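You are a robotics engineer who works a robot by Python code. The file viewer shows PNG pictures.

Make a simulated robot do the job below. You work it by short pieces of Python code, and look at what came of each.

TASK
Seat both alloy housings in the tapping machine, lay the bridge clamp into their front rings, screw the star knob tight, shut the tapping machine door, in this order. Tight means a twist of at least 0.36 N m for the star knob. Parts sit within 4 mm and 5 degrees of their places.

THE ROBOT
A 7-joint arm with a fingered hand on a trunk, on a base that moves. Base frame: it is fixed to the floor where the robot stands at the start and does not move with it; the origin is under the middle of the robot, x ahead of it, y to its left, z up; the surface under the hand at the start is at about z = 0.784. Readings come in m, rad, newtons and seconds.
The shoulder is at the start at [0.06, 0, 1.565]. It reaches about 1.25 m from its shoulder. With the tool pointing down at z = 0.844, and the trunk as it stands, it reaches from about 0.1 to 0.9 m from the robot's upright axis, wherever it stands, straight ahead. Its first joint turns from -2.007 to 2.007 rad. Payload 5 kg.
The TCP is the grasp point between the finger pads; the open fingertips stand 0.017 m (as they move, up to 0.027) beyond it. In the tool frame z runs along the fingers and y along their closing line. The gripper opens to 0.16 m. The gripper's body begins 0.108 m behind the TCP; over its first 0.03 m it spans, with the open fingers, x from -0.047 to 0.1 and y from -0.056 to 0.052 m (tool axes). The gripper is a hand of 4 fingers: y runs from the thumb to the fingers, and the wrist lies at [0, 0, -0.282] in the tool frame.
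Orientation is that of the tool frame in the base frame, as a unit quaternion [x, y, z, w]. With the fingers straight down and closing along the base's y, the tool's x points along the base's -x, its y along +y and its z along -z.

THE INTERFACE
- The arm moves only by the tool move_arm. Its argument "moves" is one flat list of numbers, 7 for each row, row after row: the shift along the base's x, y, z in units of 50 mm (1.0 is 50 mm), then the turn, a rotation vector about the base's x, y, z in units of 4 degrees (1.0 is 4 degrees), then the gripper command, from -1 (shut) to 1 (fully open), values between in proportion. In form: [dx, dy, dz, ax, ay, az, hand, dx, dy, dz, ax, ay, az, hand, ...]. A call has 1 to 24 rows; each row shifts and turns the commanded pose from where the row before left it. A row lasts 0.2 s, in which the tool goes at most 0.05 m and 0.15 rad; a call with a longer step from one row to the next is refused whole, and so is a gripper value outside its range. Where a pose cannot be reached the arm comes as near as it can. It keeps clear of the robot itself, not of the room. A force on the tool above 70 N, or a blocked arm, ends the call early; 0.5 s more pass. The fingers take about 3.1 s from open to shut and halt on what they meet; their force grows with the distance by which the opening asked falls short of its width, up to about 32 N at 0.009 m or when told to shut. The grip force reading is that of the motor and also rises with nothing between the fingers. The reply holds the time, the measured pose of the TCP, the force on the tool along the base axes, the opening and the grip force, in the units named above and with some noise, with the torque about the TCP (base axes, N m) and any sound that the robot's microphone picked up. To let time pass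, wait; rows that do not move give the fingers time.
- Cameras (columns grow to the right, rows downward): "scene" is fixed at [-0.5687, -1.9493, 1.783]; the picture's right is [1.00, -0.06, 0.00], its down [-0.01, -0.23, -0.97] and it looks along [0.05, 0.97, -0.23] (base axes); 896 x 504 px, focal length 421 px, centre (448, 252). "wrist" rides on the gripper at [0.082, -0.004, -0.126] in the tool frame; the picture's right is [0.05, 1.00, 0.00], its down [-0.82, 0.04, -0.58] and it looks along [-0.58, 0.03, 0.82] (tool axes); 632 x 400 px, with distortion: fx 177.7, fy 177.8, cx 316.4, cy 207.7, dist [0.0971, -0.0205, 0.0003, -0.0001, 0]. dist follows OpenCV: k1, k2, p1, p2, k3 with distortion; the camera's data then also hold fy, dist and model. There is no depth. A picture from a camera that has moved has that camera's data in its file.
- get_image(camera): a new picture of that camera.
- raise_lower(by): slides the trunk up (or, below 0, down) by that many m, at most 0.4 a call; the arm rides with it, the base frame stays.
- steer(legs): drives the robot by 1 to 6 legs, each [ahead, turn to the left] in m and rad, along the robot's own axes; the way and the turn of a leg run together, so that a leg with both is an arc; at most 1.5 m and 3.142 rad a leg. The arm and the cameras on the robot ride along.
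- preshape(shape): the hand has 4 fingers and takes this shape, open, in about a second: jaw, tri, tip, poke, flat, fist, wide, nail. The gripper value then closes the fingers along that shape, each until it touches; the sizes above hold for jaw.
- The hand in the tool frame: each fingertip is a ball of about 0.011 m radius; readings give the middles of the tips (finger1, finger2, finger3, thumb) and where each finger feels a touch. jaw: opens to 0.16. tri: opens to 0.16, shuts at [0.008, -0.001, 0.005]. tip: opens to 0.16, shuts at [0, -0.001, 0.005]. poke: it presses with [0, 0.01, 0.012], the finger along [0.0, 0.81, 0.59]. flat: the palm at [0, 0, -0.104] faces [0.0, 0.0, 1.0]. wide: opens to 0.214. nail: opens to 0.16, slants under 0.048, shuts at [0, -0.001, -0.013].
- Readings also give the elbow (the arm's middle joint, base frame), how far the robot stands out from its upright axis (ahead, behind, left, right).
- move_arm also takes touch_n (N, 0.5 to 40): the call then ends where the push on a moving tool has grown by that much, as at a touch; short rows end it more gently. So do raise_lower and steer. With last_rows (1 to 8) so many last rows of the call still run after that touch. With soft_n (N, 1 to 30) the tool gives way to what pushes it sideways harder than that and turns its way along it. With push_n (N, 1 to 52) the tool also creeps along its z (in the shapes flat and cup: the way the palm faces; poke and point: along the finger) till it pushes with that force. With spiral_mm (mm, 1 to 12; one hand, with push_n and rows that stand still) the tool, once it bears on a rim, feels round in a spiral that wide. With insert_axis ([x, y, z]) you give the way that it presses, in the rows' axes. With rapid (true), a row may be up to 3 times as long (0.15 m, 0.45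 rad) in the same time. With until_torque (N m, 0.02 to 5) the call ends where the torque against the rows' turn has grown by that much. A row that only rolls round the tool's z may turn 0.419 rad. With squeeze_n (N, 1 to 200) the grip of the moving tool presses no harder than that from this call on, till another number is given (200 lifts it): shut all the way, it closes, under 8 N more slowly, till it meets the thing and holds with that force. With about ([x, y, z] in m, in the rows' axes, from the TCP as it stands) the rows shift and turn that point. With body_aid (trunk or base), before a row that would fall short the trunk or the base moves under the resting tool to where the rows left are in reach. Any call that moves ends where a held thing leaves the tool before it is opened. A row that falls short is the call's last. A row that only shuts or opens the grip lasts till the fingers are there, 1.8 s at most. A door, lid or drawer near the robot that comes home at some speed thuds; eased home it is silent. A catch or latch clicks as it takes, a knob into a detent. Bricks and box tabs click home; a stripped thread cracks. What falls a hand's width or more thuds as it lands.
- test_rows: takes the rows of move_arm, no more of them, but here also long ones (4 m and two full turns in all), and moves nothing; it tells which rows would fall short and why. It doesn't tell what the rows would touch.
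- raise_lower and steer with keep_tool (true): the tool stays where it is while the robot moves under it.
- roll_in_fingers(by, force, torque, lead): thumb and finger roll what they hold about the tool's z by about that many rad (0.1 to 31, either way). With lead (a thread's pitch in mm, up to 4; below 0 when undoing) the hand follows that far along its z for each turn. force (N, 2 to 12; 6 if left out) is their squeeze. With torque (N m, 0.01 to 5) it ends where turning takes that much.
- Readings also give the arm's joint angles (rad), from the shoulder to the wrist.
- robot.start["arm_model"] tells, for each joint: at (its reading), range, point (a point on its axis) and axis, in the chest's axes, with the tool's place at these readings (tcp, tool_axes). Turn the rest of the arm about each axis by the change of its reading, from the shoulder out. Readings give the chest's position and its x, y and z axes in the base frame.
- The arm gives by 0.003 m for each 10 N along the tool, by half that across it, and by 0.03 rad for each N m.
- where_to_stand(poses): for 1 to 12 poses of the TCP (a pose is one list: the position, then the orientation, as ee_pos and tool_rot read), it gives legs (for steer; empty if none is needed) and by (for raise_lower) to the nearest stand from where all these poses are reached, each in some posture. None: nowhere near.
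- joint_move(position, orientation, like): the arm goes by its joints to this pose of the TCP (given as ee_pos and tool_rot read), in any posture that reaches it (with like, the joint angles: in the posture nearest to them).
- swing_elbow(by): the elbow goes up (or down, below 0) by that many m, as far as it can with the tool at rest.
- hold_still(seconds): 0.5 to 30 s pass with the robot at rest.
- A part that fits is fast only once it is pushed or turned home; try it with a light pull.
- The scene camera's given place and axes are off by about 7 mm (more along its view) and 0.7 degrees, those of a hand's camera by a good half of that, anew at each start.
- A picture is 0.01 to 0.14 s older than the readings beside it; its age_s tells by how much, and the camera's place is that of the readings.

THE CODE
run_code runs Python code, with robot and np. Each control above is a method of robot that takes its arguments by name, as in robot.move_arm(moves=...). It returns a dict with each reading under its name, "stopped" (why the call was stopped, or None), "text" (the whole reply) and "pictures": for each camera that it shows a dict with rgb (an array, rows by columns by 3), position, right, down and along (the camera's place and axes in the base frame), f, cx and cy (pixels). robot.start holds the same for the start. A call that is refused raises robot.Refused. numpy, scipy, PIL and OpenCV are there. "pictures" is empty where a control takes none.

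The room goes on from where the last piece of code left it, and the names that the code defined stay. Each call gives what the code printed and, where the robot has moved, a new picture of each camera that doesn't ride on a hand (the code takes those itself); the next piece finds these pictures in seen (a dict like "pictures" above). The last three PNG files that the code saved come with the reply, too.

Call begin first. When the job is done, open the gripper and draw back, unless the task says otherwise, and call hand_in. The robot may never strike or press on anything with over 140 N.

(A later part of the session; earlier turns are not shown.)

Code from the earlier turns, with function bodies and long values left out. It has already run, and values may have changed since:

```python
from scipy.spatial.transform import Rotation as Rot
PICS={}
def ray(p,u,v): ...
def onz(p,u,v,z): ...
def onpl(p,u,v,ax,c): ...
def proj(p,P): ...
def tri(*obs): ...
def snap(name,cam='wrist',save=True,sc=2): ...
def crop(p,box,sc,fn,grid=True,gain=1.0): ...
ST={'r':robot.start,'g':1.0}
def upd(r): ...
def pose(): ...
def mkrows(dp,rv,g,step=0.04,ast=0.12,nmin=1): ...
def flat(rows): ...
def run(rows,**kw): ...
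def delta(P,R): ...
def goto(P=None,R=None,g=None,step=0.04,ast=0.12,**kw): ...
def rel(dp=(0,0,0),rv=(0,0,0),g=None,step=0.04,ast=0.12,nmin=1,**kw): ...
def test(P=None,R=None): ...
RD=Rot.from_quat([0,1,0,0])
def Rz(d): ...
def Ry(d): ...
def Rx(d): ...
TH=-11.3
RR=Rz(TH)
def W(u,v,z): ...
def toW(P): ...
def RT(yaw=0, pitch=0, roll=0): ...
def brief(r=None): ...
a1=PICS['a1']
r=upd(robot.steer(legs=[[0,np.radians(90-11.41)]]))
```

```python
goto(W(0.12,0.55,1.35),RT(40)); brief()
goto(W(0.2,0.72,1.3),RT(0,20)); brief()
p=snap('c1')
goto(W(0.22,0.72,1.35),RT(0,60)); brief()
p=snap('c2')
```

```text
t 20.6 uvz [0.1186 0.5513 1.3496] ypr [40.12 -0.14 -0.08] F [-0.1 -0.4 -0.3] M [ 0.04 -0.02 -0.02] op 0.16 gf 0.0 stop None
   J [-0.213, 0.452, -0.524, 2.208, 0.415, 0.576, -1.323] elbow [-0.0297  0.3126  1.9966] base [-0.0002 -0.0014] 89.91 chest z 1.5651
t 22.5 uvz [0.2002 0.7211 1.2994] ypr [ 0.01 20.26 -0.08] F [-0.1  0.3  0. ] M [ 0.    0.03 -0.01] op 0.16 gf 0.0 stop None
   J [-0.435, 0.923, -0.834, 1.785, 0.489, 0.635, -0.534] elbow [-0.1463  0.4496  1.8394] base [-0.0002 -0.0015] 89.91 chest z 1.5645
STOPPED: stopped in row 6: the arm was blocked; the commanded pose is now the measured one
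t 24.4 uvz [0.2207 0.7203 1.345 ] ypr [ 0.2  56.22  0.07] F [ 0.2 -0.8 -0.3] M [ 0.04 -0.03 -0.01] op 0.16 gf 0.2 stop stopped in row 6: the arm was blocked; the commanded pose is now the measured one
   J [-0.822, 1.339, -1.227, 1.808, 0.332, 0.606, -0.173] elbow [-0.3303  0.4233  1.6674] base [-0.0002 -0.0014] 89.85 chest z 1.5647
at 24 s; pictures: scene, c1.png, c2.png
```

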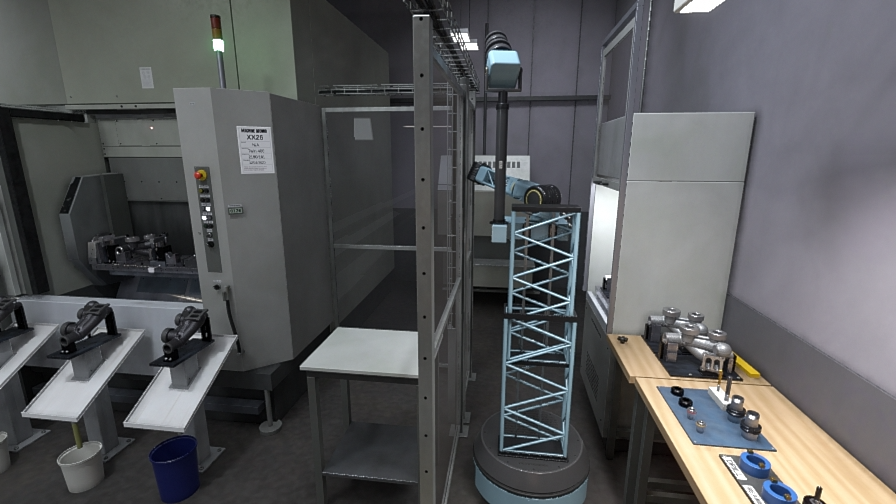

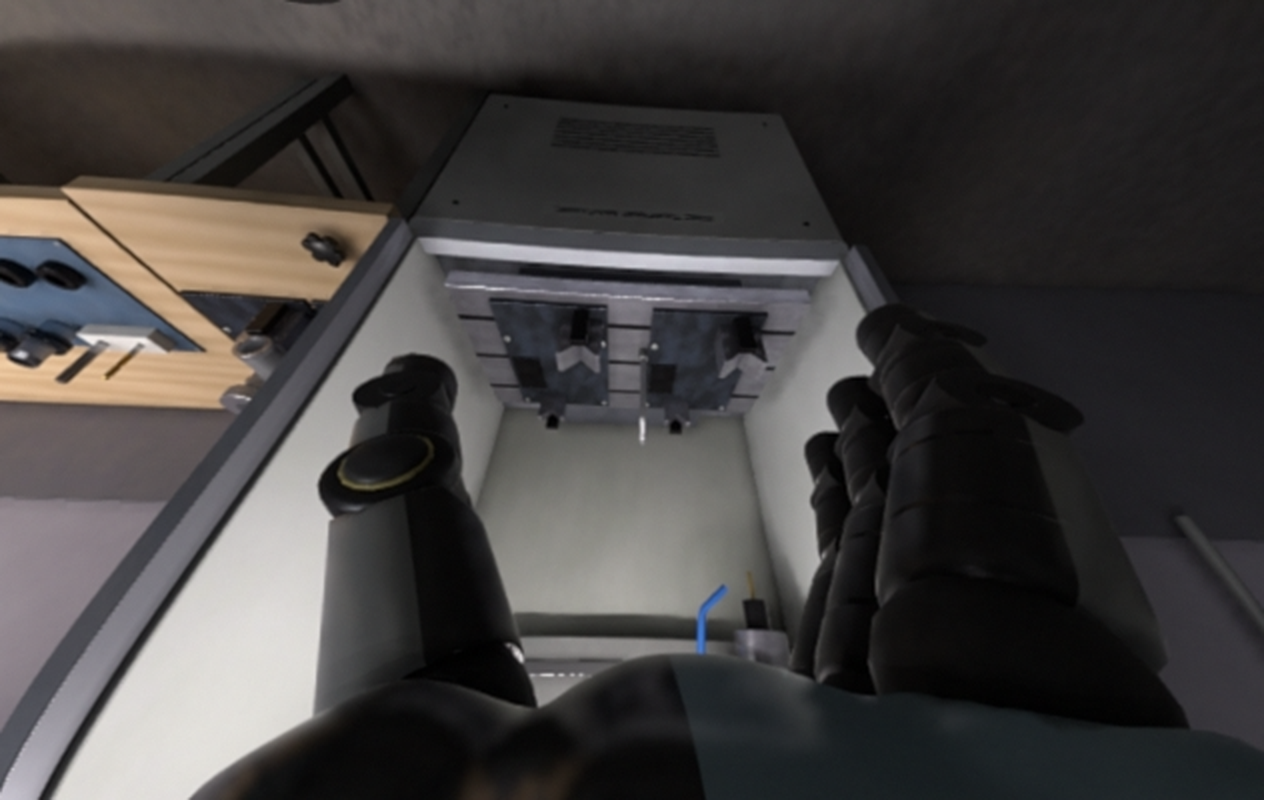

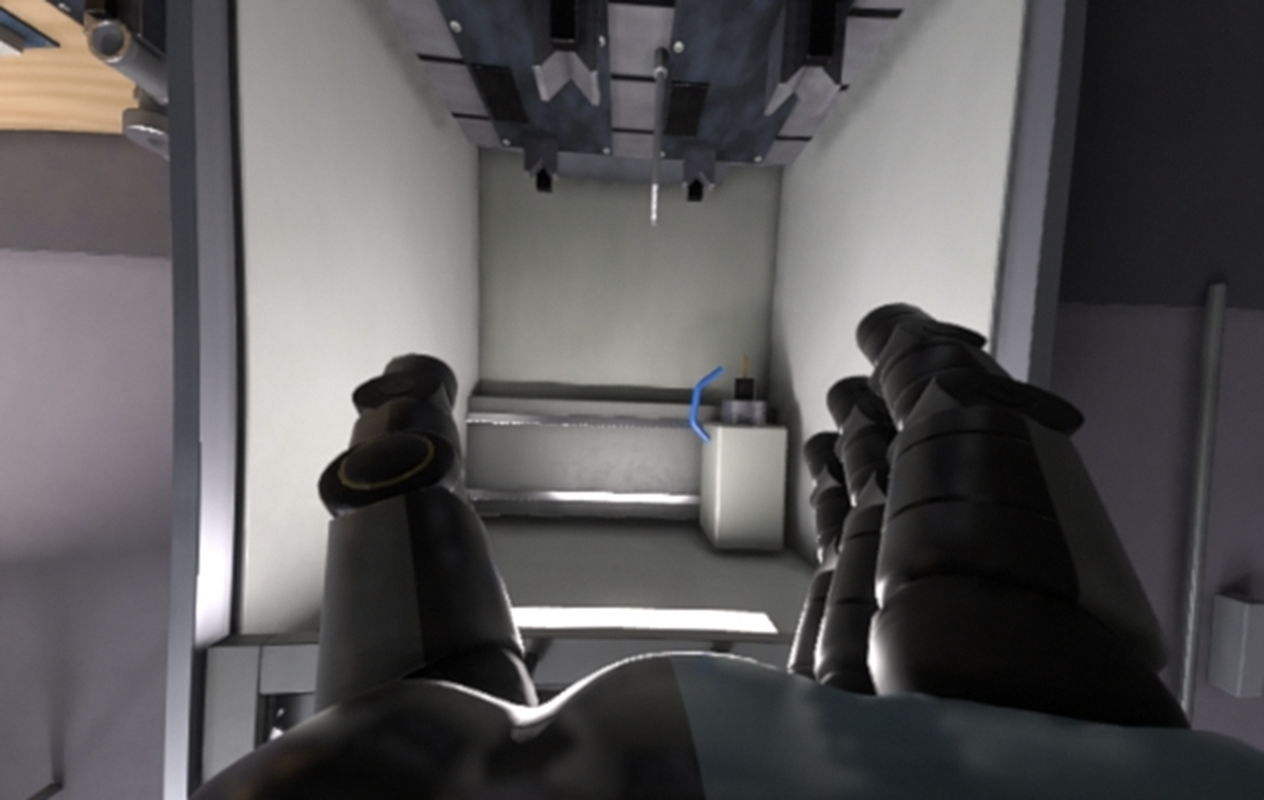

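```python
print(ST['r']['text'])
goto(W(0.22,0.72,1.32),RT(0,35)); brief()
r=upd(robot.swing_elbow(by=0.15)); brief(); print(r['text'][:300])
```

```text
clock: 24.4
ee_pos: [0.3576, 0.6631, 1.345]
tool_rot: [0.085, 0.878, -0.045, 0.469]
ft_force: [0.0, -0.8, -0.3]
moment: [0.03, -0.04, -0.01]
opening: 0.16
gripper_force: 0.2
shape: jaw
fingertips: [[0.0298, 0.0898, 0.0057], [0.0001, 0.091, 0.0059], [-0.0299, 0.0909, 0.0068], [0.0005, -0.0928, 0.0046]]
joint angles: [-0.822, 1.339, -1.227, 1.808, 0.332, 0.606, -0.173]
elbow: [-0.241, 0.4798, 1.6674]
joints allow a turn about the tool's z of: [2.793, -3.84]
the forearm leant on something, up to 42 N
trunk travel left (down, up): [-0.922, 0.068]
robot x, y, heading: [-0.0005, -0.0013, 1.371]
stands out: [0.823, 0.31, 0.425, 0.35]
chest position: [0.0021, 0.0007, 1.5647]
chest axes: [[0.1969, 0.9804, -0.0002], [-0.9804, 0.1969, 0.001], [0.001, 0.0, 1.0]]
stops so far: 1
stopped in row 6: the arm was blocked; the commanded pose is now the measured one
t 26.4 uvz [0.2212 0.7173 1.3195] ypr [-0.26 34.86  0.02] F [0.2 1.  0.1] M [-0.01 -0.02 -0.01] op 0.16 gf 0.0 stop None
   J [-0.609, 1.049, -1.012, 1.812, 0.4, 0.586, -0.382] elbow [-0.2256  0.4451  1.7958] base [-0.0002 -0.0015] 89.85 chest z 1.5672
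t 28.8 uvz [0.2219 0.7188 1.3208] ypr [-0.13 34.98 -0.01] F [-0.  -0.5 -0.2] M [-0.01  0.03  0.01] op 0.16 gf 0.0 stop None
   J [-0.14, 0.757, -0.302, 1.812, -0.691, 0.667, 0.489] elbow [-0.0352  0.4305  1.9002] base [-0.0002 -0.0015] 89.91 chest z 1.5667
clock: 28.8
ee_pos: [0.3584, 0.6614, 1.3208]
tool_rot: [0.095, 0.949, -0.03, 0.299]
ft_force: [-0.1, -0.5, -0.2]
moment: [0.0, 0.03, 0.01]
opening: 0.16
gripper_force: 0.0
shape: jaw
fingertips: [[0.0298, 0.0898, 0.0057], [0.0001, 0.091, 0.0059], [-0.0299, 0.0909, 0.0068], [0.0005, -0.0928, 0.0046]]
at 29 s; pictures: scene
```

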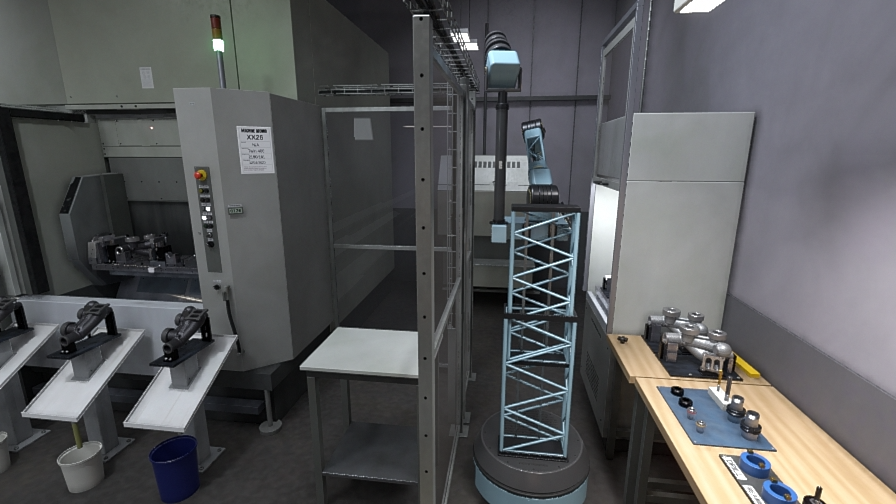

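```python
AM=robot.start['arm_model']
Q0=np.array(AM['at']); PT=np.array(AM['point']); AX=np.array(AM['axis']); AX=AX/np.linalg.norm(AX,axis=1)[:,None]
RNG=np.array(AM['range']); T0=np.array(AM['tcp']); TR0=Rot.from_matrix(np.array(AM['tool_axes']).T).as_matrix()
def fk(q,cp,cR):
    R=cR.copy(); t=np.array(cp,float); pts=[];axs=[]
    for i in range(7):
        pts.append(R@PT[i]+t); axs.append(R@AX[i])
        Ri=Rot.from_rotvec(AX[i]*(q[i]-Q0[i])).as_matrix()
        t=t+R@(PT[i]-Ri@PT[i]); R=R@Ri
    return R@T0+t,R@TR0,np.array(pts),np.array(axs)
def chest(r=None):
    r=r or ST['r']; return np.array(r['chest position']),Rot.from_matrix(np.array(r['chest axes']).T).as_matrix()
P,R,pts,axs=fk(ST['r']['joint angles'],*chest()); print(P,ST['r']['ee_pos'],pts[3],ST['r']['elbow'])
c1,c2,b1,b2=[PICS[k] for k in ('c1','c2','b1','b2')]
def T(*o):
    X,e=tri(*[(PICS[n],u/2-.25,v/2-.25) for n,u,v in o]); return toW(X),e
print('stud top',T(('c1',642,442),('c2',654,222)))
print('stud base',T(('c1',644,352),('c2',661,53)))
print('tap tip',T(('c1',750,573),('c2',745,356)))
print('hose tip',T(('c1',724,587),('c2',721,369),('b2',258,649)))
print('back R',T(('c1',503,406),('c2',478,148)))
print('back L',T(('c1',744,416),('c2',781,166)))
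print('sill R',T(('c1',420,238),('b2',433,233)))
print('sill L',T(('c1',841,261),('b2',541,487)))
print('post1',T(('c1',552,427),('c2',544,190)))
print('post2',T(('c1',676,432),('c2',696,199)))
for uv in [(760,150),(758,236),(748,340),(748,360),(783,100)]: print('fence',toW(onz(b2,uv[0]/2,uv[1]/2,0)))
for uv in [(523,190),(578,385)]: print('machine foot',toW(onz(b2,uv[0]/2,uv[1]/2,0)))
```

```text
[0.3581 0.6606 1.3211] [0.3584, 0.6614, 1.3208] [0.048  0.4302 1.9013] [0.0498, 0.4291, 1.9002]
stud top (array([0.6116, 0.7523, 1.0763]), array([0.0003, 0.0003]))
stud base (array([0.661 , 0.7569, 0.8114]), array([0.0024, 0.0024]))
tap tip (array([0.8496, 0.9826, 1.228 ]), array([0.0033, 0.0033]))
hose tip (array([0.8439, 0.9279, 1.2577]), array([0.0012, 0.0009, 0.0004]))
back R (array([0.891 , 0.3902, 0.8149]), array([0.0004, 0.0004]))
back L (array([0.9193, 1.0612, 0.7928]), array([0.0067, 0.0067]))
sill R (array([0.4718, 0.3464, 0.7638]), array([0.0089, 0.0089]))
sill L (array([0.5092, 1.1518, 0.6956]), array([0.0073, 0.0073]))
post1 (array([0.7496, 0.5619, 0.9657]), array([0.0011, 0.0011]))
post2 (array([0.7803, 0.8424, 0.9464]), array([0.0006, 0.0006]))
fence [-0.3799  0.3284  0.    ]
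fence [-0.3946  0.5942  0.    ]
fence [-0.3799  1.0281  0.    ]
fence [-0.3848  1.133   0.    ]
fence [-0.4418  0.2138  0.    ]
machine foot [0.4761 0.3181 0.    ]
machine foot [0.471  1.1504 0.    ]
at 29 s; pictures: none, as the robot has not moved
```

```python
def jac(q,cp,cR):
    P,R,pts,axs=fk(q,cp,cR)
    J=np.vstack([np.cross(axs,P-pts).T,axs.T]); return P,R,J,pts
def simik(q,cp,cR,P1,R1,n=20,w=np.ones(7),k=0,qn=None):
    q=np.array(q,float); P0,R0,_,_=fk(q,cp,cR); rv=Rot.from_matrix(R1@R0.T).as_rotvec(); out=[]
    for i in range(1,n+1):
        Pt=P0+(P1-P0)*i/n; Rt=Rot.from_rotvec(rv*i/n).as_matrix()@R0
        for it in range(3):
            P,R,J,pts=jac(q,cp,cR)
            e=np.r_[Pt-P,Rot.from_matrix(Rt@R.T).as_rotvec()]
            Jw=J*w; Ji=(Jw.T@np.linalg.inv(Jw@Jw.T+1e-5*np.eye(6)))*w[:,None]
            dq=Ji@e
            if k and it==0: dq+=(np.eye(7)-Ji@J)@(k*(qn-q))
            q=np.clip(q+dq,RNG[:,0],RNG[:,1])
        out.append(q.copy())
    return out
seq=[[-0.112,0.133,-0.67,1.379,0.082,1.658,-2.119],[0.044,0.75,-0.279,2.115,0.565,0.353,-2.166],[-0.047,1.042,-0.375,1.543,0.536,0.665,-1.965],[-0.222,1.04,-0.391,1.546,0.562,0.658,-1.826]]
seq2=[[-0.009,0.445,-0.497,2.217,0.401,0.562,-2.161],[-0.195,0.175,-0.59,2.52,0.197,0.478,-1.932],[-0.337,-0.166,-0.531,2.552,-0.126,0.744,-1.473],[-0.213,0.452,-0.524,2.208,0.415,0.576,-1.323],[-0.435,0.923,-0.834,1.785,0.489,0.635,-0.534],[-0.822,1.339,-1.227,1.808,0.332,0.606,-0.173],[-0.609,1.049,-1.012,1.812,0.4,0.586,-0.382]]
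z3=np.zeros(3);I3=np.eye(3)
for sq in (seq,seq2):
  for qa,qb in zip(sq[:-1],sq[1:]):
    P1,R1,pts,_=fk(qb,z3,I3); q=simik(qa,z3,I3,P1,R1)[-1]
    print(np.round(q-qb,2),np.round(fk(q,z3,I3)[2][3]-pts[3],3))
```

```text
[-0.02  0.   -0.02  0.    0.03  0.01 -0.03] [ 0.001  0.005 -0.001]
[ 0.01 -0.    0.01 -0.   -0.01 -0.    0.01] [-0.    -0.002  0.001]
[ 0.01 -0.    0.01 -0.   -0.01 -0.    0.01] [ 0.    -0.002  0.001]
[-0.03  0.   -0.03 -0.    0.01  0.   -0.01] [ 0.001  0.003 -0.   ]
[ 0.  0.  0.  0.  0. -0. -0.] [0. 0. 0.]
[-0.    0.   -0.01 -0.    0.    0.   -0.  ] [ 0.     0.001 -0.   ]
[-0.01  0.   -0.01 -0.    0.01  0.   -0.01] [ 0.     0.002 -0.002]
[ 0.   -0.01  0.01  0.   -0.01 -0.    0.01] [ 0.    -0.001  0.003]
[-0.    0.01 -0.01 -0.    0.01  0.   -0.01] [ 0.     0.002 -0.002]
at 29 s; pictures: none, as the robot has not moved
```

```python
RRm=RR.as_matrix()
BOX={'fence':([-2,-3,0],[-0.37,3,2.4]),'bench':([0.42,-3,0],[1.02,0.31,0.784]),'wall':([1.02,-3,0],[2,3,3]),
 'mR':([0.415,0.305,0],[1.02,0.36,2.7]),'mL':([0.415,1.10,0],[1.02,1.16,2.7]),'mbase':([0.45,0.31,0],[1.02,1.15,0.87]),
 'door':([0.36,0.31,1.56],[0.48,1.15,2.7]),'mtop':([0.45,0.31,1.62],[1.02,1.15,1.9]),'spindle':([0.78,0.88,1.18],[1.02,1.1,1.7]),'gantry':([0.88,0.31,1.25],[1.02,1.15,1.7])}
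def boxd(P,lo,hi):
    d=np.maximum(np.maximum(np.array(lo)-P,P-np.array(hi)),0); return np.linalg.norm(d,axis=-1)
HELD={'pts':None}
def spheres(q,cp,cR,opening=None):
    P,R,pts,axs=fk(q,cp,cR); S=[]
    def seg(a,b,r,n,name):
        for t in np.linspace(0,1,n): S.append((name,a+(b-a)*t,r))
    seg(pts[1],pts[3],0.06,8,'upper'); S.append(('elbow',pts[3],0.08)); seg(pts[3],pts[4],0.055,3,'fore'); seg(pts[4],pts[5],0.05,6,'fore'); S.append(('wrist',pts[5],0.06))
    seg(pts[5],P+R@[0,0,-0.14],0.055,4,'hand'); S.append(('cam',P+R@[0.082,0,-0.13],0.03))
    op=ST['r']['opening'] if opening is None else opening
    for x in (-0.03,0.03): S.append(('fing',P+R@[x,op/2+0.011,0.006],0.012)); S.append(('fing',P+R@[x,max(op/2,0.05)+0.011,-0.06],0.014))
    S.append(('thumb',P+R@[0,-op/2-0.013,0.004],0.012)); S.append(('thumb',P+R@[0,-max(op/2,0.05)-0.013,-0.06],0.016))
    if HELD['pts'] is not None:
        for c,r in HELD['pts']: S.append(('held',P+R@c,r))
    return S
def clear(q,cp,cR,skip=()):
    S=spheres(q,cp,cR); C=np.array([s[1] for s in S])@RRm; r=np.array([s[2] for s in S]); out={}
    for bn,(lo,hi) in BOX.items():
        d=boxd(C,lo,hi)-r
        for s_,dd in zip(S,d):
            k=(s_[0],bn)
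            if k in skip or bn in skip: continue
            out[k]=min(out.get(k,9),dd)
    return out
def plan(wps,q=None,cp=None,cR=None,skip=(),verbose=True,show=0.06):
    q=np.array(ST['r']['joint angles'] if q is None else q)
    if cp is None: cp,cR=chest()
    worst=9; 
    for P1,R1 in wps:
        P0,R0,_,_=fk(q,cp,cR)
        P1=P0 if P1 is None else np.array(P1); R1=R0 if R1 is None else R1.as_matrix()
        n=int(max(4,np.linalg.norm(P1-P0)/0.02,Rot.from_matrix(R1@R0.T).magnitude()/0.06))
        qs=simik(q,cp,cR,P1,R1,n); m={}
        for qq in qs[::2]+[qs[-1]]:
            for k,d in clear(qq,cp,cR,skip).items(): m[k]=min(m.get(k,9),d)
        q=qs[-1]; P,R,pts,_=fk(q,cp,cR); err=np.linalg.norm(P-P1)
        lim=min(np.min(np.minimum(qq-RNG[:,0],RNG[:,1]-qq)) for qq in qs)
        worst=min(worst,min(m.values()))
        if verbose: print(' plan',np.round(toW(P1),3),'q',np.round(q,2),'elb',np.round(toW(pts[3]),2),'err %.3f lim %.2f'%(err,lim),{k:round(float(d),3) for k,d in sorted(m.items(),key=lambda x:x[1])[:4] if d<show})
    return worst,q
def go(P=None,R=None,mind=0.025,skip=(),quiet=False,**kw):
    w,q=plan([(P,R)],skip=skip,verbose=False)
    if w<mind:
        plan([(P,R)],skip=skip); raise Exception('too close %.3f'%w)
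    r=goto(P,R,**kw)
    if 'leant' in r['text']: print([l for l in r['text'].split('\n') if 'leant' in l])
    if not quiet: brief()
    if r['stopped'] and not kw.get('touch_n'): raise Exception('stopped')
    return r
plan([(W(0.25,0.55,1.25),RT(0,35)),(W(0.3,0.88,1.25),RT(0,35))])
```

```text
plan [0.25 0.55 1.25] q [-0.33  0.81 -0.59  2.22 -0.93  0.24  0.83] elb [-0.1   0.43  1.89] err 0.000 lim 0.34 {}
 plan [0.3  0.88 1.25] q [ 0.08  1.09 -0.16  1.22 -0.64  0.84  0.29] elb [0.04 0.52 1.76] err 0.000 lim 0.39 {}
at 29 s; pictures: none, as the robot has not moved
```

```python
go(W(0.25,0.58,1.25),RT(0,35)); snap('c3')
go(W(0.3,0.88,1.25),RT(0,35)); snap('c4');
```

```text
t 30.6 uvz [0.2483 0.5805 1.2501] ypr [-0.17 34.97  0.12] F [-0.6 -0.   0.3] M [0.04 0.02 0.  ] op 0.16 gf 0.1 stop None
   J [-0.279, 0.803, -0.524, 2.149, -0.881, 0.312, 0.761] elbow [-0.0857  0.4364  1.8847] base [-0.0002 -0.0015] 89.91 chest z 1.5647
t 32.8 uvz [0.2993 0.8787 1.2509] ypr [-0.4  34.97  0.07] F [-0.6  0.4 -0.2] M [ 0.07 -0.01  0.01] op 0.16 gf 0.1 stop None
   J [0.066, 1.096, -0.182, 1.223, -0.611, 0.838, 0.279] elbow [0.0372 0.521  1.7562] base [-0.0002 -0.0015] 89.91 chest z 1.566
at 33 s; pictures: scene, c3.png, c4.png
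```

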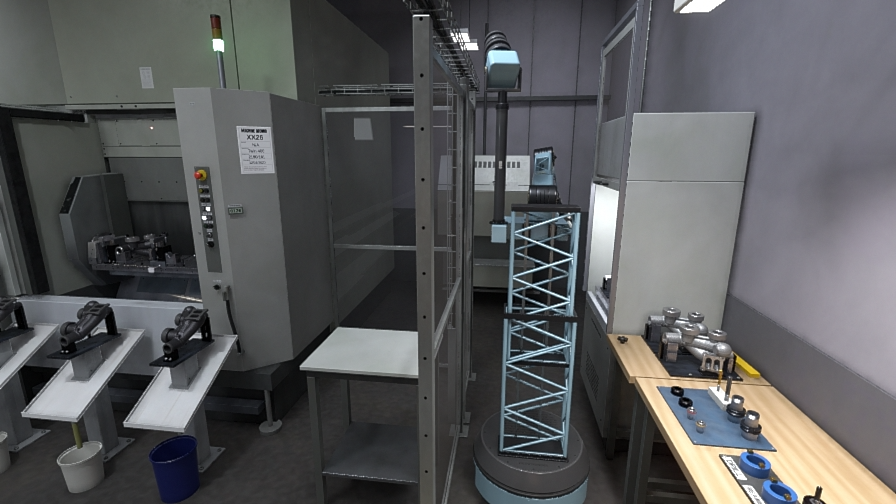

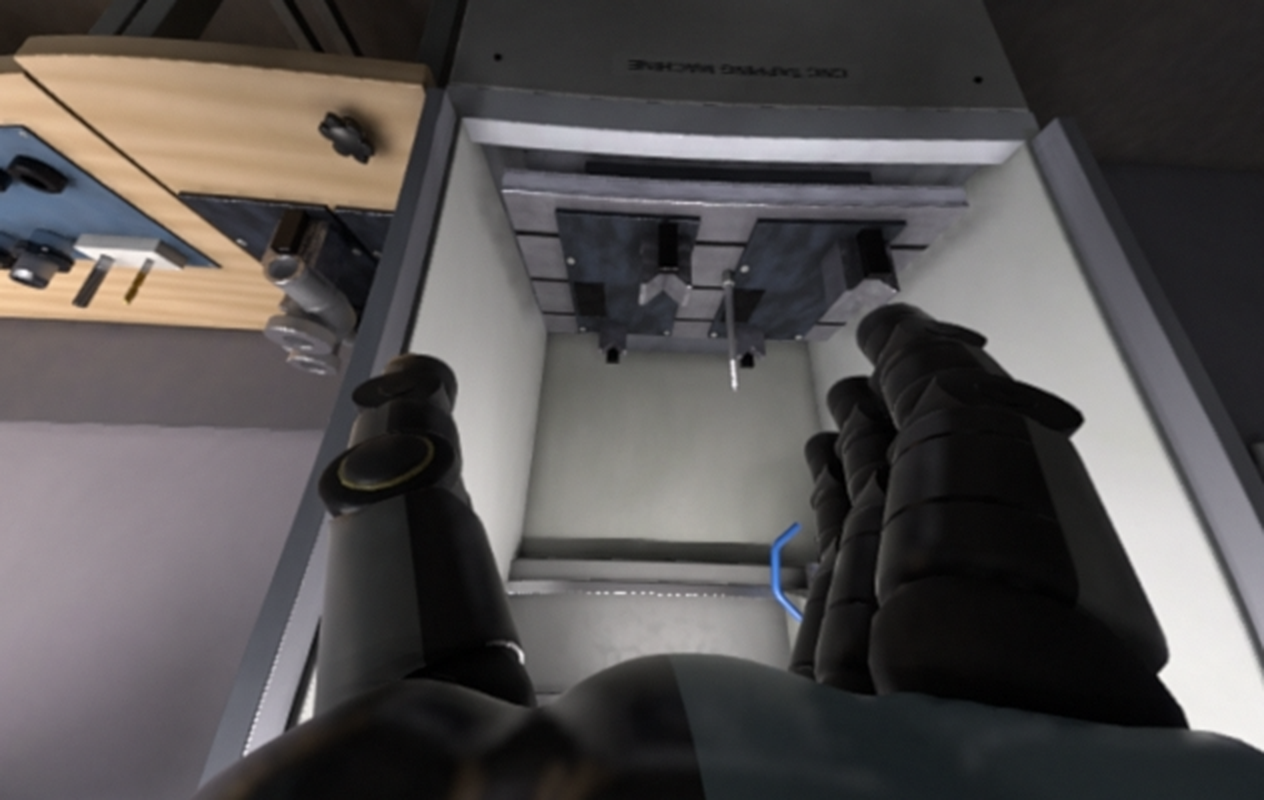

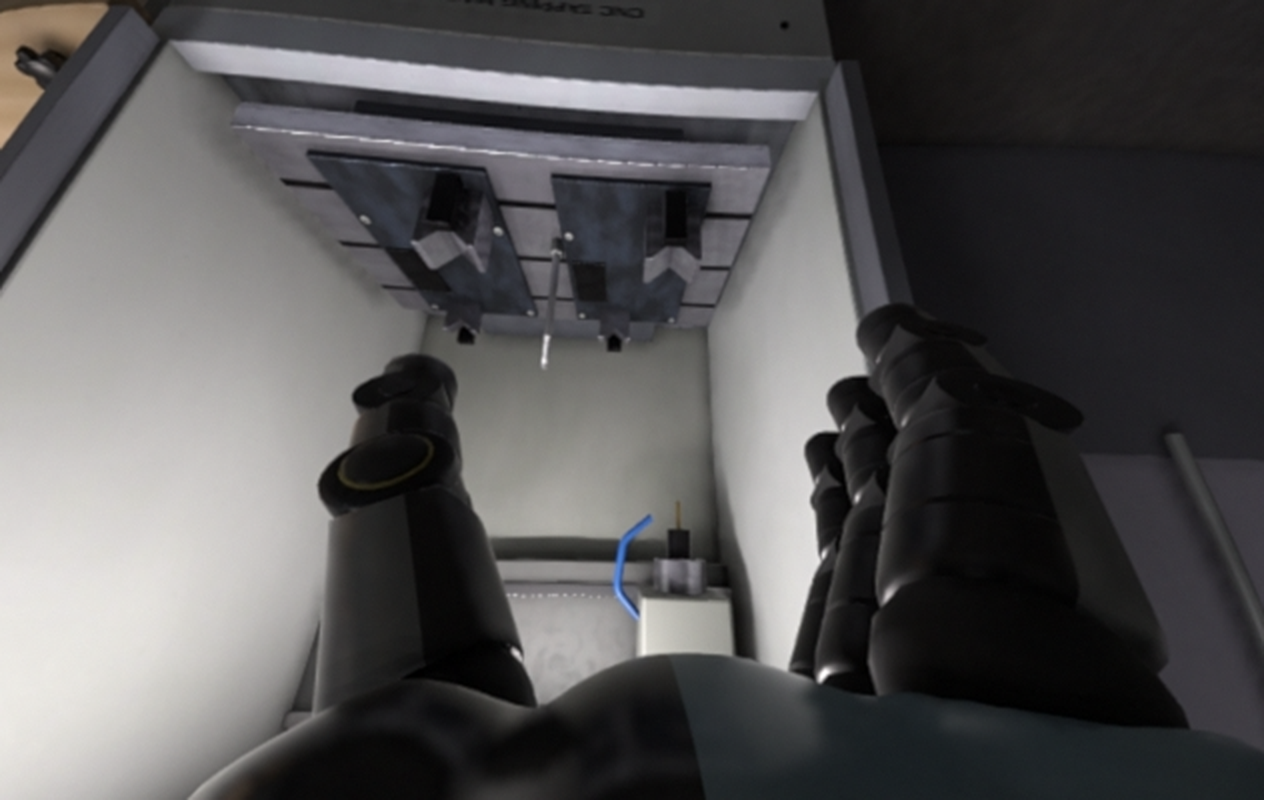

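```python
for n,o in {'stud top':(('c3',735,389),('c4',544,368),('c1',642,443),('c2',654,223)),
'stud base':(('c3',728,273),('c4',557,243)),
'hose tip':(('c3',797,525),('c4',650,517),('c1',724,587),('c2',721,369)),
'tap':(('c4',679,502),('c1',750,573),('c2',745,356)),
'head corner R':(('c4',641,598),('c2',712,427)),
'head corner L':(('c4',732,598),('c2',786,426)),
'sillR':(('c3',462,119),('c4',168,41)),'sillL':(('c3',1027,141),('c4',817,92)),
'sillR in':(('c3',474,143),('c4',196,70)),'sillL in':(('c3',1003,163),('c4',806,120)),
'tableR':(('c3',503,189),('c4',233,126)),'tableL':(('c3',968,204),('c4',769,166)),
'pl1 a':(('c3',557,212),('c4',308,154)),'pl1 b':(('c3',700,219),('c4',487,172)),'pl2 a':(('c3',757,222),('c4',553,177)),'pl2 b':(('c3',906,224),('c4',711,186)),
'bolt1':(('c3',571,261),('c4',365,219)),'bolt2':(('c3',744,269),('c4',569,237)),
'post1':(('c3',612,361),('c4',466,342)),'post2':(('c3',747,366),('c4',614,350)),
'backR':(('c3',548,334),('c4',428,316)),'backL':(('c3',807,341),('c4',706,327)),
'railL':(('c3',1058,118),('c4',838,62)),'railR':(('c3',444,89),('c4',128,5)),
'gantry':(('c3',524,539),('c2',478,382))}.items(): print(n,*T(*o))
c2=PICS['c2']
for uv in [(208,647),(230,636),(316,632),(260,690),(775,632),(765,614),(712,548),(784,550)]:
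    o,d=ray(c2,uv[0]/2,uv[1]/2); o=toW(o); d=toW(d); print(uv,[np.round(o+d*(u-o[0])/d[0],3) for u in (0.43,0.48,0.8)])
```

```text
stud top [0.6353 0.754  1.065 ] [0.0016 0.0015 0.0006 0.0008]
stud base [0.6311 0.7529 0.839 ] [0.0015 0.0015]
hose tip [0.856  0.9309 1.2554] [0.001  0.0004 0.0012 0.0015]
tap [0.8606 0.9864 1.226 ] [0.0001 0.0033 0.0033]
head corner R [0.8505 0.9158 1.3864] [0.0012 0.0012]
head corner L [0.8189 1.0626 1.3769] [0.0017 0.0017]
sillR [0.4551 0.3475 0.7763] [0.0006 0.0006]
sillL [0.4504 1.0906 0.779 ] [0.001 0.001]
sillR in [0.4809 0.3529 0.779 ] [0.0001 0.0001]
sillL in [0.4834 1.0952 0.7721] [0.0009 0.0009]
tableR [0.502  0.3923 0.8332] [0.0017 0.0017]
tableL [0.5017 1.0514 0.8269] [0.0013 0.0013]
pl1 a [0.5194 0.4657 0.8455] [0.0007 0.0007]
pl1 b [0.525  0.6789 0.8373] [0.001 0.001]
pl2 a [0.5255 0.7655 0.837 ] [0.0001 0.0001]
pl2 b [0.5208 0.9795 0.8414] [0.0003 0.0003]
bolt1 [0.6089 0.4744 0.8483] [0.0002 0.0002]
bolt2 [0.613  0.7753 0.8446] [0.0008 0.0008]
post1 [0.8248 0.5437 0.9198] [0.0007 0.0007]
post2 [0.8211 0.8473 0.9212] [0.0014 0.0014]
backR [0.9975 0.3511 0.7498] [0. 0.]
backL [0.9916 1.0873 0.7405] [0.0003 0.0003]
railL [0.4229 1.0988 0.7798] [0.0009 0.0009]
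railR [0.4228 0.3404 0.7788] [0.0006 0.0006]
gantry [0.96   0.3664 1.3006] [0.0029 0.0029]
(208, 647) [array([0.43 , 0.353, 1.58 ]), array([0.48 , 0.302, 1.613]), array([ 0.8  , -0.021,  1.82 ])]
(230, 636) [array([0.43 , 0.37 , 1.571]), array([0.48 , 0.322, 1.602]), array([0.8  , 0.015, 1.801])]
(316, 632) [array([0.43 , 0.441, 1.569]), array([0.48 , 0.403, 1.6  ]), array([0.8  , 0.159, 1.798])]
(260, 690) [array([0.43 , 0.397, 1.62 ]), array([0.48 , 0.353, 1.658]), array([0.8  , 0.07 , 1.901])]
(775, 632) [array([0.43 , 0.878, 1.567]), array([0.48 , 0.9  , 1.598]), array([0.8  , 1.045, 1.793])]
(765, 614) [array([0.43 , 0.867, 1.55 ]), array([0.48 , 0.889, 1.578]), array([0.8  , 1.024, 1.759])]
(712, 548) [array([0.43 , 0.813, 1.488]), array([0.48 , 0.826, 1.507]), array([0.8  , 0.913, 1.632])]
(784, 550) [array([0.43 , 0.885, 1.486]), array([0.48 , 0.908, 1.506]), array([0.8  , 1.06 , 1.629])]
at 33 s; pictures: none, as the robot has not moved
```

```python
BOX.update({'mR':([0.418,0.305,0],[1.02,0.355,2.7]),'mL':([0.418,1.088,0],[1.02,1.15,2.7]),'mbase':([0.45,0.31,0],[1.02,1.15,0.842]),
 'door':([0.42,0.31,1.565],[0.48,1.15,2.7]),'handle':([0.35,0.55,1.57],[0.48,0.9,1.66]),'mtop':([0.45,0.31,1.61],[1.02,1.15,1.9]),'spindle':([0.80,0.90,1.21],[1.02,1.1,1.7]),'gantry':([0.92,0.31,1.29],[1.02,1.15,1.7]),
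 'stud':([0.625,0.745,0.8],[0.641,0.761,1.067])})
def chestat(u,v,h,z): return W(u,v,z),(RR*Rz(h)).as_matrix()
w,q=plan([(W(0.1,0.48,1.35),RT(20,0))])
cp,cR=chestat(0,-0.22,90,1.3)
P,R,_,_=fk(q,cp,cR); print(toW(P))
w,q2=plan([(W(0.3,0.1,1.15),RT(0)),(W(0.55,-0.1,1.15),RT(0)),(W(0.76,-0.03,1.1),RT(-20)),(W(0.76,-0.03,0.9),RT(-20)),(W(0.76,-0.03,1.1),RT(-20)),(W(0.76,0.2,1.1),RT(-20)),(W(0.76,0.2,0.9),RT(-20))],q,cp,cR)
```

```text
plan [0.1  0.48 1.35] q [ 0.55  0.33  0.35  2.38 -0.25  0.46 -0.34] elb [0.09 0.24 2.03] err 0.000 lim 0.18 {}
[0.1001 0.2601 1.0838]
 plan [0.3  0.1  1.15] q [ 1.05  0.13  0.21  2.43 -0.05  0.59 -0.81] elb [ 0.09 -0.1   1.79] err 0.000 lim 0.11 {}
 plan [ 0.55 -0.1   1.15] q [ 1.49  0.36  0.03  2.06 -0.02  0.72 -1.45] elb [ 0.22 -0.14  1.75] err 0.000 lim 0.15 {}
 plan [ 0.76 -0.03  1.1 ] q [ 1.37  0.77 -0.05  1.45  0.04  0.92 -1.08] elb [ 0.37 -0.09  1.63] err 0.000 lim 0.48 {}
 plan [ 0.76 -0.03  0.9 ] q [ 1.38  1.04 -0.04  1.44  0.05  0.67 -1.09] elb [ 0.44 -0.07  1.52] err 0.000 lim 0.58 {}
 plan [ 0.76 -0.03  1.1 ] q [ 1.37  0.77 -0.05  1.45  0.04  0.92 -1.08] elb [ 0.37 -0.09  1.63] err 0.000 lim 0.58 {}
 plan [0.76 0.2  1.1 ] q [ 1.1   0.91 -0.05  1.19  0.04  1.05 -0.8 ] elb [0.38 0.03 1.57] err 0.000 lim 0.61 {('fing', 'mR'): -0.005, ('wrist', 'mR'): 0.045, ('cam', 'mR'): 0.047, ('hand', 'mR'): 0.05}
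 plan [0.76 0.2  0.9 ] q [ 1.11  1.15 -0.04  1.17  0.05  0.82 -0.81] elb [0.42 0.05 1.46] err 0.000 lim 0.85 {('fing', 'mR'): -0.005, ('fing', 'mbase'): 0.042, ('wrist', 'mR'): 0.045, ('cam', 'mR'): 0.047}
at 33 s; pictures: none, as the robot has not moved
```

```python
go(W(0.1,0.48,1.4),RT(20,0))
r=upd(robot.raise_lower(by=-0.36)); brief()
r=upd(robot.steer(legs=[[0.5,0]])); brief(); print(r['stands out'])
plan([(W(0.35,0.85,1.12),RT(0)),(W(0.55,0.75,1.16),RT(0)),(W(0.66,0.6,1.14),RT(0)),(W(0.66,0.88,1.14),RT(0))])
```

```text
t 36.0 uvz [0.0995 0.4806 1.3994] ypr [20.36  0.02  0.23] F [ 0.8  1.  -0.1] M [ 0.03 -0.05  0.01] op 0.16 gf 0.0 stop None
   J [0.543, 0.225, 0.337, 2.361, -0.136, 0.567, -0.454] elbow [0.0644 0.1928 2.046 ] base [-0.0002 -0.0015] 89.91 chest z 1.5674
t 40.9 uvz [0.1012 0.4799 1.0402] ypr [20.25  0.01  0.11] F [-0.4  0.8 -0.4] M [ 0.01 -0.01  0.02] op 0.16 gf 0.0 stop None
   J [0.564, 0.23, 0.358, 2.36, -0.148, 0.567, -0.443] elbow [0.0702 0.1983 1.6888] base [-0.0002 -0.0015] 89.91 chest z 1.211
t 43.9 uvz [0.0999 0.9786 1.0403] ypr [20.25  0.01  0.11] F [ 0.4  0.8 -0.5] M [ 0.02 -0.03  0.03] op 0.16 gf 0.1 stop None
   J [0.562, 0.232, 0.358, 2.361, -0.148, 0.565, -0.442] elbow [0.0675 0.6986 1.686 ] base [0.0047 0.4999] 89.74 chest z 1.2092
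[0.591, 0.31, 0.35, 0.35]
 plan [0.35 0.85 1.12] q [ 0.99  0.12  0.12  2.25 -0.02  0.78 -0.85] elb [0.08 0.62 1.7 ] err 0.000 lim 0.19 {('fore', 'handle'): 0.053}
 plan [0.55 0.75 1.16] q [ 1.23  0.29 -0.01  1.91  0.    0.95 -1.24] elb [0.17 0.62 1.68] err 0.000 lim 0.34 {('fore', 'handle'): -0.05, ('fore', 'door'): -0.031, ('fore', 'mtop'): 0.023}
 plan [0.66 0.6  1.14] q [ 1.45  0.44 -0.07  1.72  0.04  0.98 -1.54] elb [0.25 0.58 1.64] err 0.000 lim 0.50 {('fore', 'handle'): -0.055, ('fore', 'door'): -0.05, ('fore', 'mtop'): -0.004, ('elbow', 'handle'): 0.017}
 plan [0.66 0.88 1.14] q [ 1.11  0.58 -0.01  1.49  0.01  1.07 -1.12] elb [0.28 0.69 1.6 ] err 0.000 lim 0.53 {('fore', 'handle'): -0.055, ('fore', 'door'): -0.047, ('elbow', 'handle'): -0.007, ('fore', 'mtop'): -0.004}
at 44 s; pictures: scene
```

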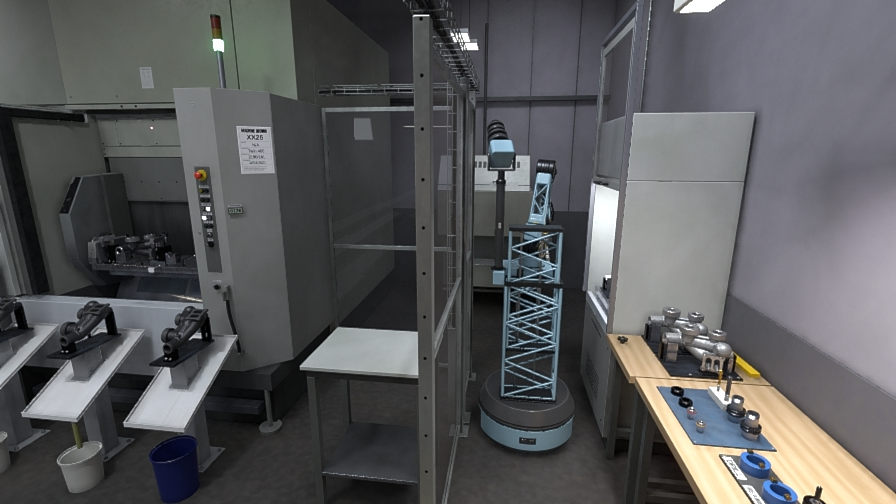

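```python
r=upd(robot.raise_lower(by=-0.21,keep_tool=True)); brief()
plan([(W(0.35,0.85,1.12),RT(0)),(W(0.55,0.75,1.14),RT(0)),(W(0.66,0.6,1.12),RT(0)),(W(0.66,0.88,1.12),RT(0))])
```

```text
t 46.2 uvz [0.1007 0.9789 1.0398] ypr [20.36  0.02  0.23] F [0.3 0.7 0.7] M [-0.    0.02 -0.05] op 0.16 gf 0.1 stop None
   J [0.644, 0.031, 0.417, 2.262, -0.016, 0.848, -0.571] elbow [0.0201 0.6149 1.5944] base [0.0048 0.4995] 89.74 chest z 1.0943
 plan [0.35 0.85 1.12] q [ 0.96 -0.02  0.09  2.11  0.    1.05 -0.88] elb [0.03 0.58 1.59] err 0.000 lim 0.27 {}
 plan [0.55 0.75 1.14] q [ 1.17  0.21 -0.08  1.79  0.02  1.14 -1.25] elb [0.14 0.61 1.57] err 0.000 lim 0.31 {('fore', 'handle'): -0.003, ('fore', 'door'): 0.023}
 plan [0.66 0.6  1.12] q [ 1.39  0.37 -0.16  1.61  0.06  1.17 -1.56] elb [0.22 0.59 1.54] err 0.000 lim 0.54 {('fore', 'handle'): -0.018, ('fore', 'door'): 0.008, ('fing', 'stud'): 0.044, ('elbow', 'handle'): 0.053}
 plan [0.66 0.88 1.12] q [ 1.07  0.52 -0.07  1.38  0.04  1.25 -1.14] elb [0.25 0.69 1.51] err 0.000 lim 0.59 {('fore', 'handle'): -0.01, ('fore', 'door'): 0.008, ('fing', 'stud'): 0.035, ('elbow', 'handle'): 0.038}
at 46 s; pictures: scene
```

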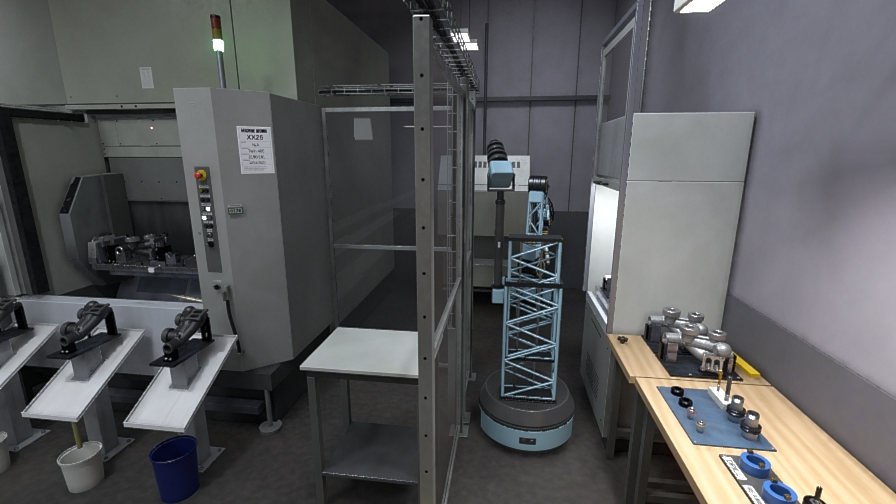

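```python
print(ST['r']['text'])
r=upd(robot.raise_lower(by=-0.14)); brief()
plan([(W(0.35,0.95,1.1),RT(0)),(W(0.55,0.75,1.14),RT(0)),(W(0.66,0.6,1.12),RT(0)),(W(0.66,0.88,1.12),RT(0))])
```

```text
clock: 46.2
ee_pos: [0.2906, 0.9402, 1.0398]
tool_rot: [-0.079, 0.997, 0.002, 0.0]
ft_force: [0.4, 0.6, 0.7]
moment: [0.0, 0.02, -0.05]
opening: 0.16
gripper_force: 0.1
shape: jaw
fingertips: [[0.0298, 0.0898, 0.0057], [0.0001, 0.091, 0.0059], [-0.0299, 0.0909, 0.0068], [0.0005, -0.0928, 0.0046]]
joint angles: [0.644, 0.031, 0.417, 2.262, -0.016, 0.848, -0.571]
elbow: [0.1402, 0.599, 1.5944]
out of reach, approached as far as the arm can: row 1
trunk travel left (down, up): [-0.451, 0.539]
robot x, y, heading: [0.1026, 0.4889, 1.369]
stands out: [0.592, 0.31, 0.35, 0.35]
chest position: [0.097, 0.4884, 1.0943]
chest axes: [[0.1955, 0.9807, 0.0], [-0.9807, 0.1955, -0.0001], [-0.0001, 0.0, 1.0]]
stops so far: 1
t 47.2 uvz [0.0999 0.9796 1.0216] ypr [20.25  0.01  0.11] F [-1.2 -0.5 -0.6] M [ 0.   -0.01  0.01] op 0.16 gf 0.1 stop None
   J [0.586, 0.033, 0.36, 2.264, -0.014, 0.846, -0.572] elbow [0.0196 0.613  1.5737] base [0.0048 0.4995] 89.74 chest z 1.0765
 plan [0.35 0.95 1.1 ] q [ 0.84  0.12  0.12  1.96 -0.02  1.06 -0.71] elb [0.07 0.63 1.57] err 0.000 lim 0.31 {('fing', 'mL'): 0.046}
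 plan [0.55 0.75 1.14] q [ 1.16  0.2  -0.09  1.77  0.02  1.18 -1.25] elb [0.13 0.61 1.56] err 0.000 lim 0.42 {('fore', 'handle'): 0.006, ('fore', 'door'): 0.03, ('fing', 'mL'): 0.052}
 plan [0.66 0.6  1.12] q [ 1.38  0.36 -0.17  1.58  0.07  1.2  -1.56] elb [0.21 0.59 1.53] err 0.000 lim 0.52 {('fore', 'handle'): -0.007, ('fore', 'door'): 0.017, ('fing', 'stud'): 0.044}
 plan [0.66 0.88 1.12] q [ 1.06  0.51 -0.09  1.36  0.04  1.28 -1.15] elb [0.25 0.69 1.49] err 0.000 lim 0.60 {('fore', 'handle'): 0.0, ('fore', 'door'): 0.017, ('fing', 'stud'): 0.035, ('thumb', 'stud'): 0.041}
at 47 s; pictures: scene
```

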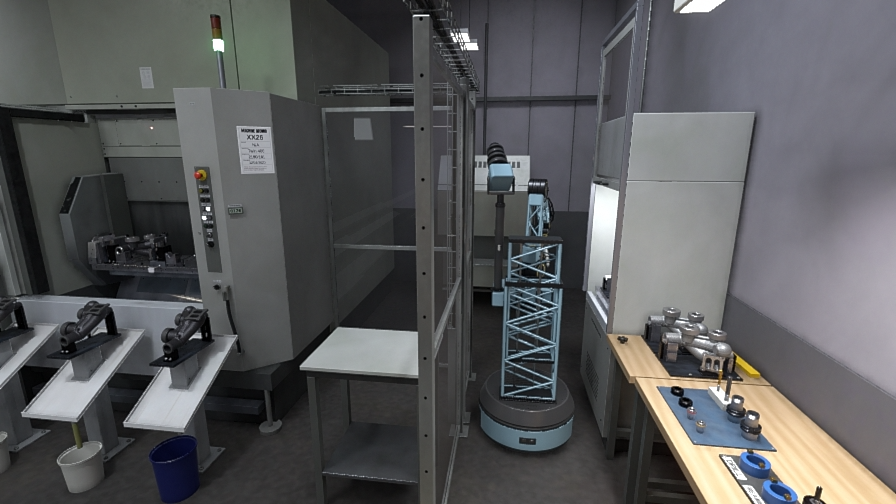

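```python
print(ST['r']['text'])
crop(seen['scene'],(460,120,640,340),5,'s.png')
```

```text
clock: 47.2
ee_pos: [0.2899, 0.941, 1.0216]
tool_rot: [-0.078, 0.997, 0.001, 0.0]
ft_force: [-1.3, -0.3, -0.6]
moment: [0.0, -0.01, 0.01]
opening: 0.16
gripper_force: 0.1
shape: jaw
fingertips: [[0.0298, 0.0898, 0.0057], [0.0001, 0.091, 0.0059], [-0.0299, 0.0909, 0.0068], [0.0005, -0.0928, 0.0046]]
joint angles: [0.586, 0.033, 0.36, 2.264, -0.014, 0.846, -0.572]
elbow: [0.1393, 0.5973, 1.5737]
out of reach, approached as far as the arm can: row 1 (row 1: the arm would meet the robot's body; short by 0.122 m and 0.0 rad)
trunk travel left (down, up): [-0.432, 0.558]
robot x, y, heading: [0.1026, 0.4889, 1.369]
stands out: [0.592, 0.31, 0.35, 0.35]
chest position: [0.0984, 0.4893, 1.0765]
chest axes: [[0.1955, 0.9807, -0.0001], [-0.9807, 0.1955, -0.0001], [0.0, 0.0001, 1.0]]
stops so far: 1
at 47 s; pictures: s.png
```

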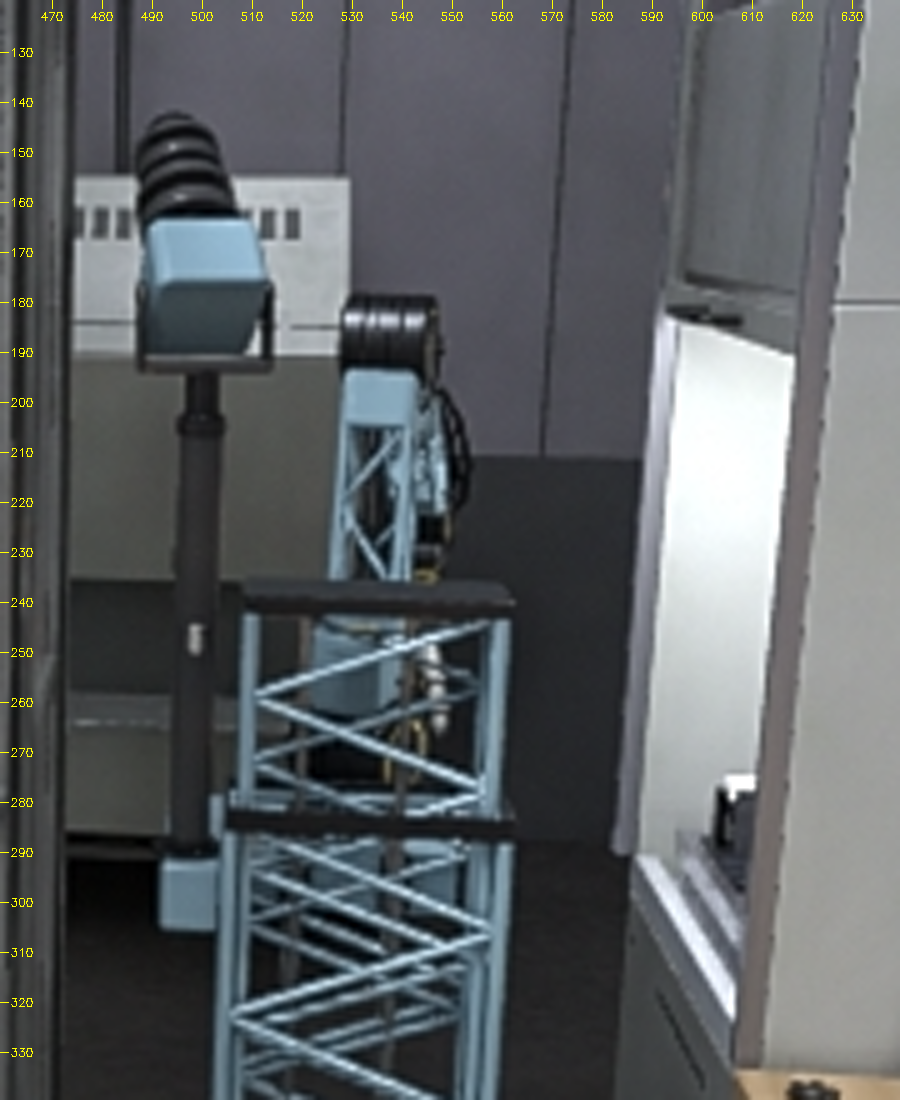

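```python
s=seen['scene']
for uv in [(593,182),(608,184),(594,184),(618,190)]:
    o,d=ray(s,*uv); o=toW(o); d=toW(d); print(uv,[np.round(o+d*(u-o[0])/d[0],3) for u in (0.37,0.40,0.43)])
go(W(0.32,0.9,1.04),RT(0))
go(W(0.52,0.85,1.05),RT(0))
snap('d1')
r=upd(robot.raise_lower(by=-0.12,keep_tool=True)); brief(); print([l for l in r['text'].split('\n') if 'reach' in l])
```

```text
(593, 182) [array([0.37 , 0.859, 1.584]), array([0.4  , 1.018, 1.574]), array([0.43 , 1.176, 1.563])]
(608, 184) [array([0.37 , 0.432, 1.604]), array([0.4  , 0.567, 1.594]), array([0.43 , 0.702, 1.584])]
(594, 184) [array([0.37 , 0.821, 1.574]), array([0.4  , 0.978, 1.563]), array([0.43 , 1.134, 1.551])]
(618, 190) [array([0.37 , 0.204, 1.591]), array([0.4  , 0.326, 1.581]), array([0.43 , 0.449, 1.57 ])]
t 48.9 uvz [0.3213 0.9023 1.0398] ypr [ 0.05 -0.22 -0.14] F [0.2 0.1 0.1] M [-0.01  0.04 -0.01] op 0.16 gf 0.1 stop None
   J [0.648, 0.075, -0.113, 2.162, 0.016, 0.908, -0.77] elbow [0.0536 0.6224 1.5715] base [0.0047 0.4995] 89.74 chest z 1.0761
t 51.0 uvz [0.519  0.8492 1.0505] ypr [0.16 0.33 0.15] F [-1.1  0.1 -0.2] M [0. 0. 0.] op 0.16 gf 0.1 stop None
   J [0.644, 0.318, -0.503, 1.855, 0.178, 1.007, -1.22] elbow [0.1274 0.6991 1.5391] base [0.0047 0.4995] 89.74 chest z 1.0767
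t 51.5 uvz [0.5189 0.8493 1.0505] ypr [0.16 0.33 0.15] F [0.2 0.2 0.4] M [-0.04  0.03  0.04] op 0.16 gf 0.1 stop None
   J [0.644, 0.318, -0.503, 1.855, 0.178, 1.007, -1.22] elbow [0.1274 0.6991 1.5391] base [0.0047 0.4995] 89.74 chest z 1.0767
['out of reach, approached as far as the arm can: row 1']
at 52 s; pictures: scene, d1.png
```

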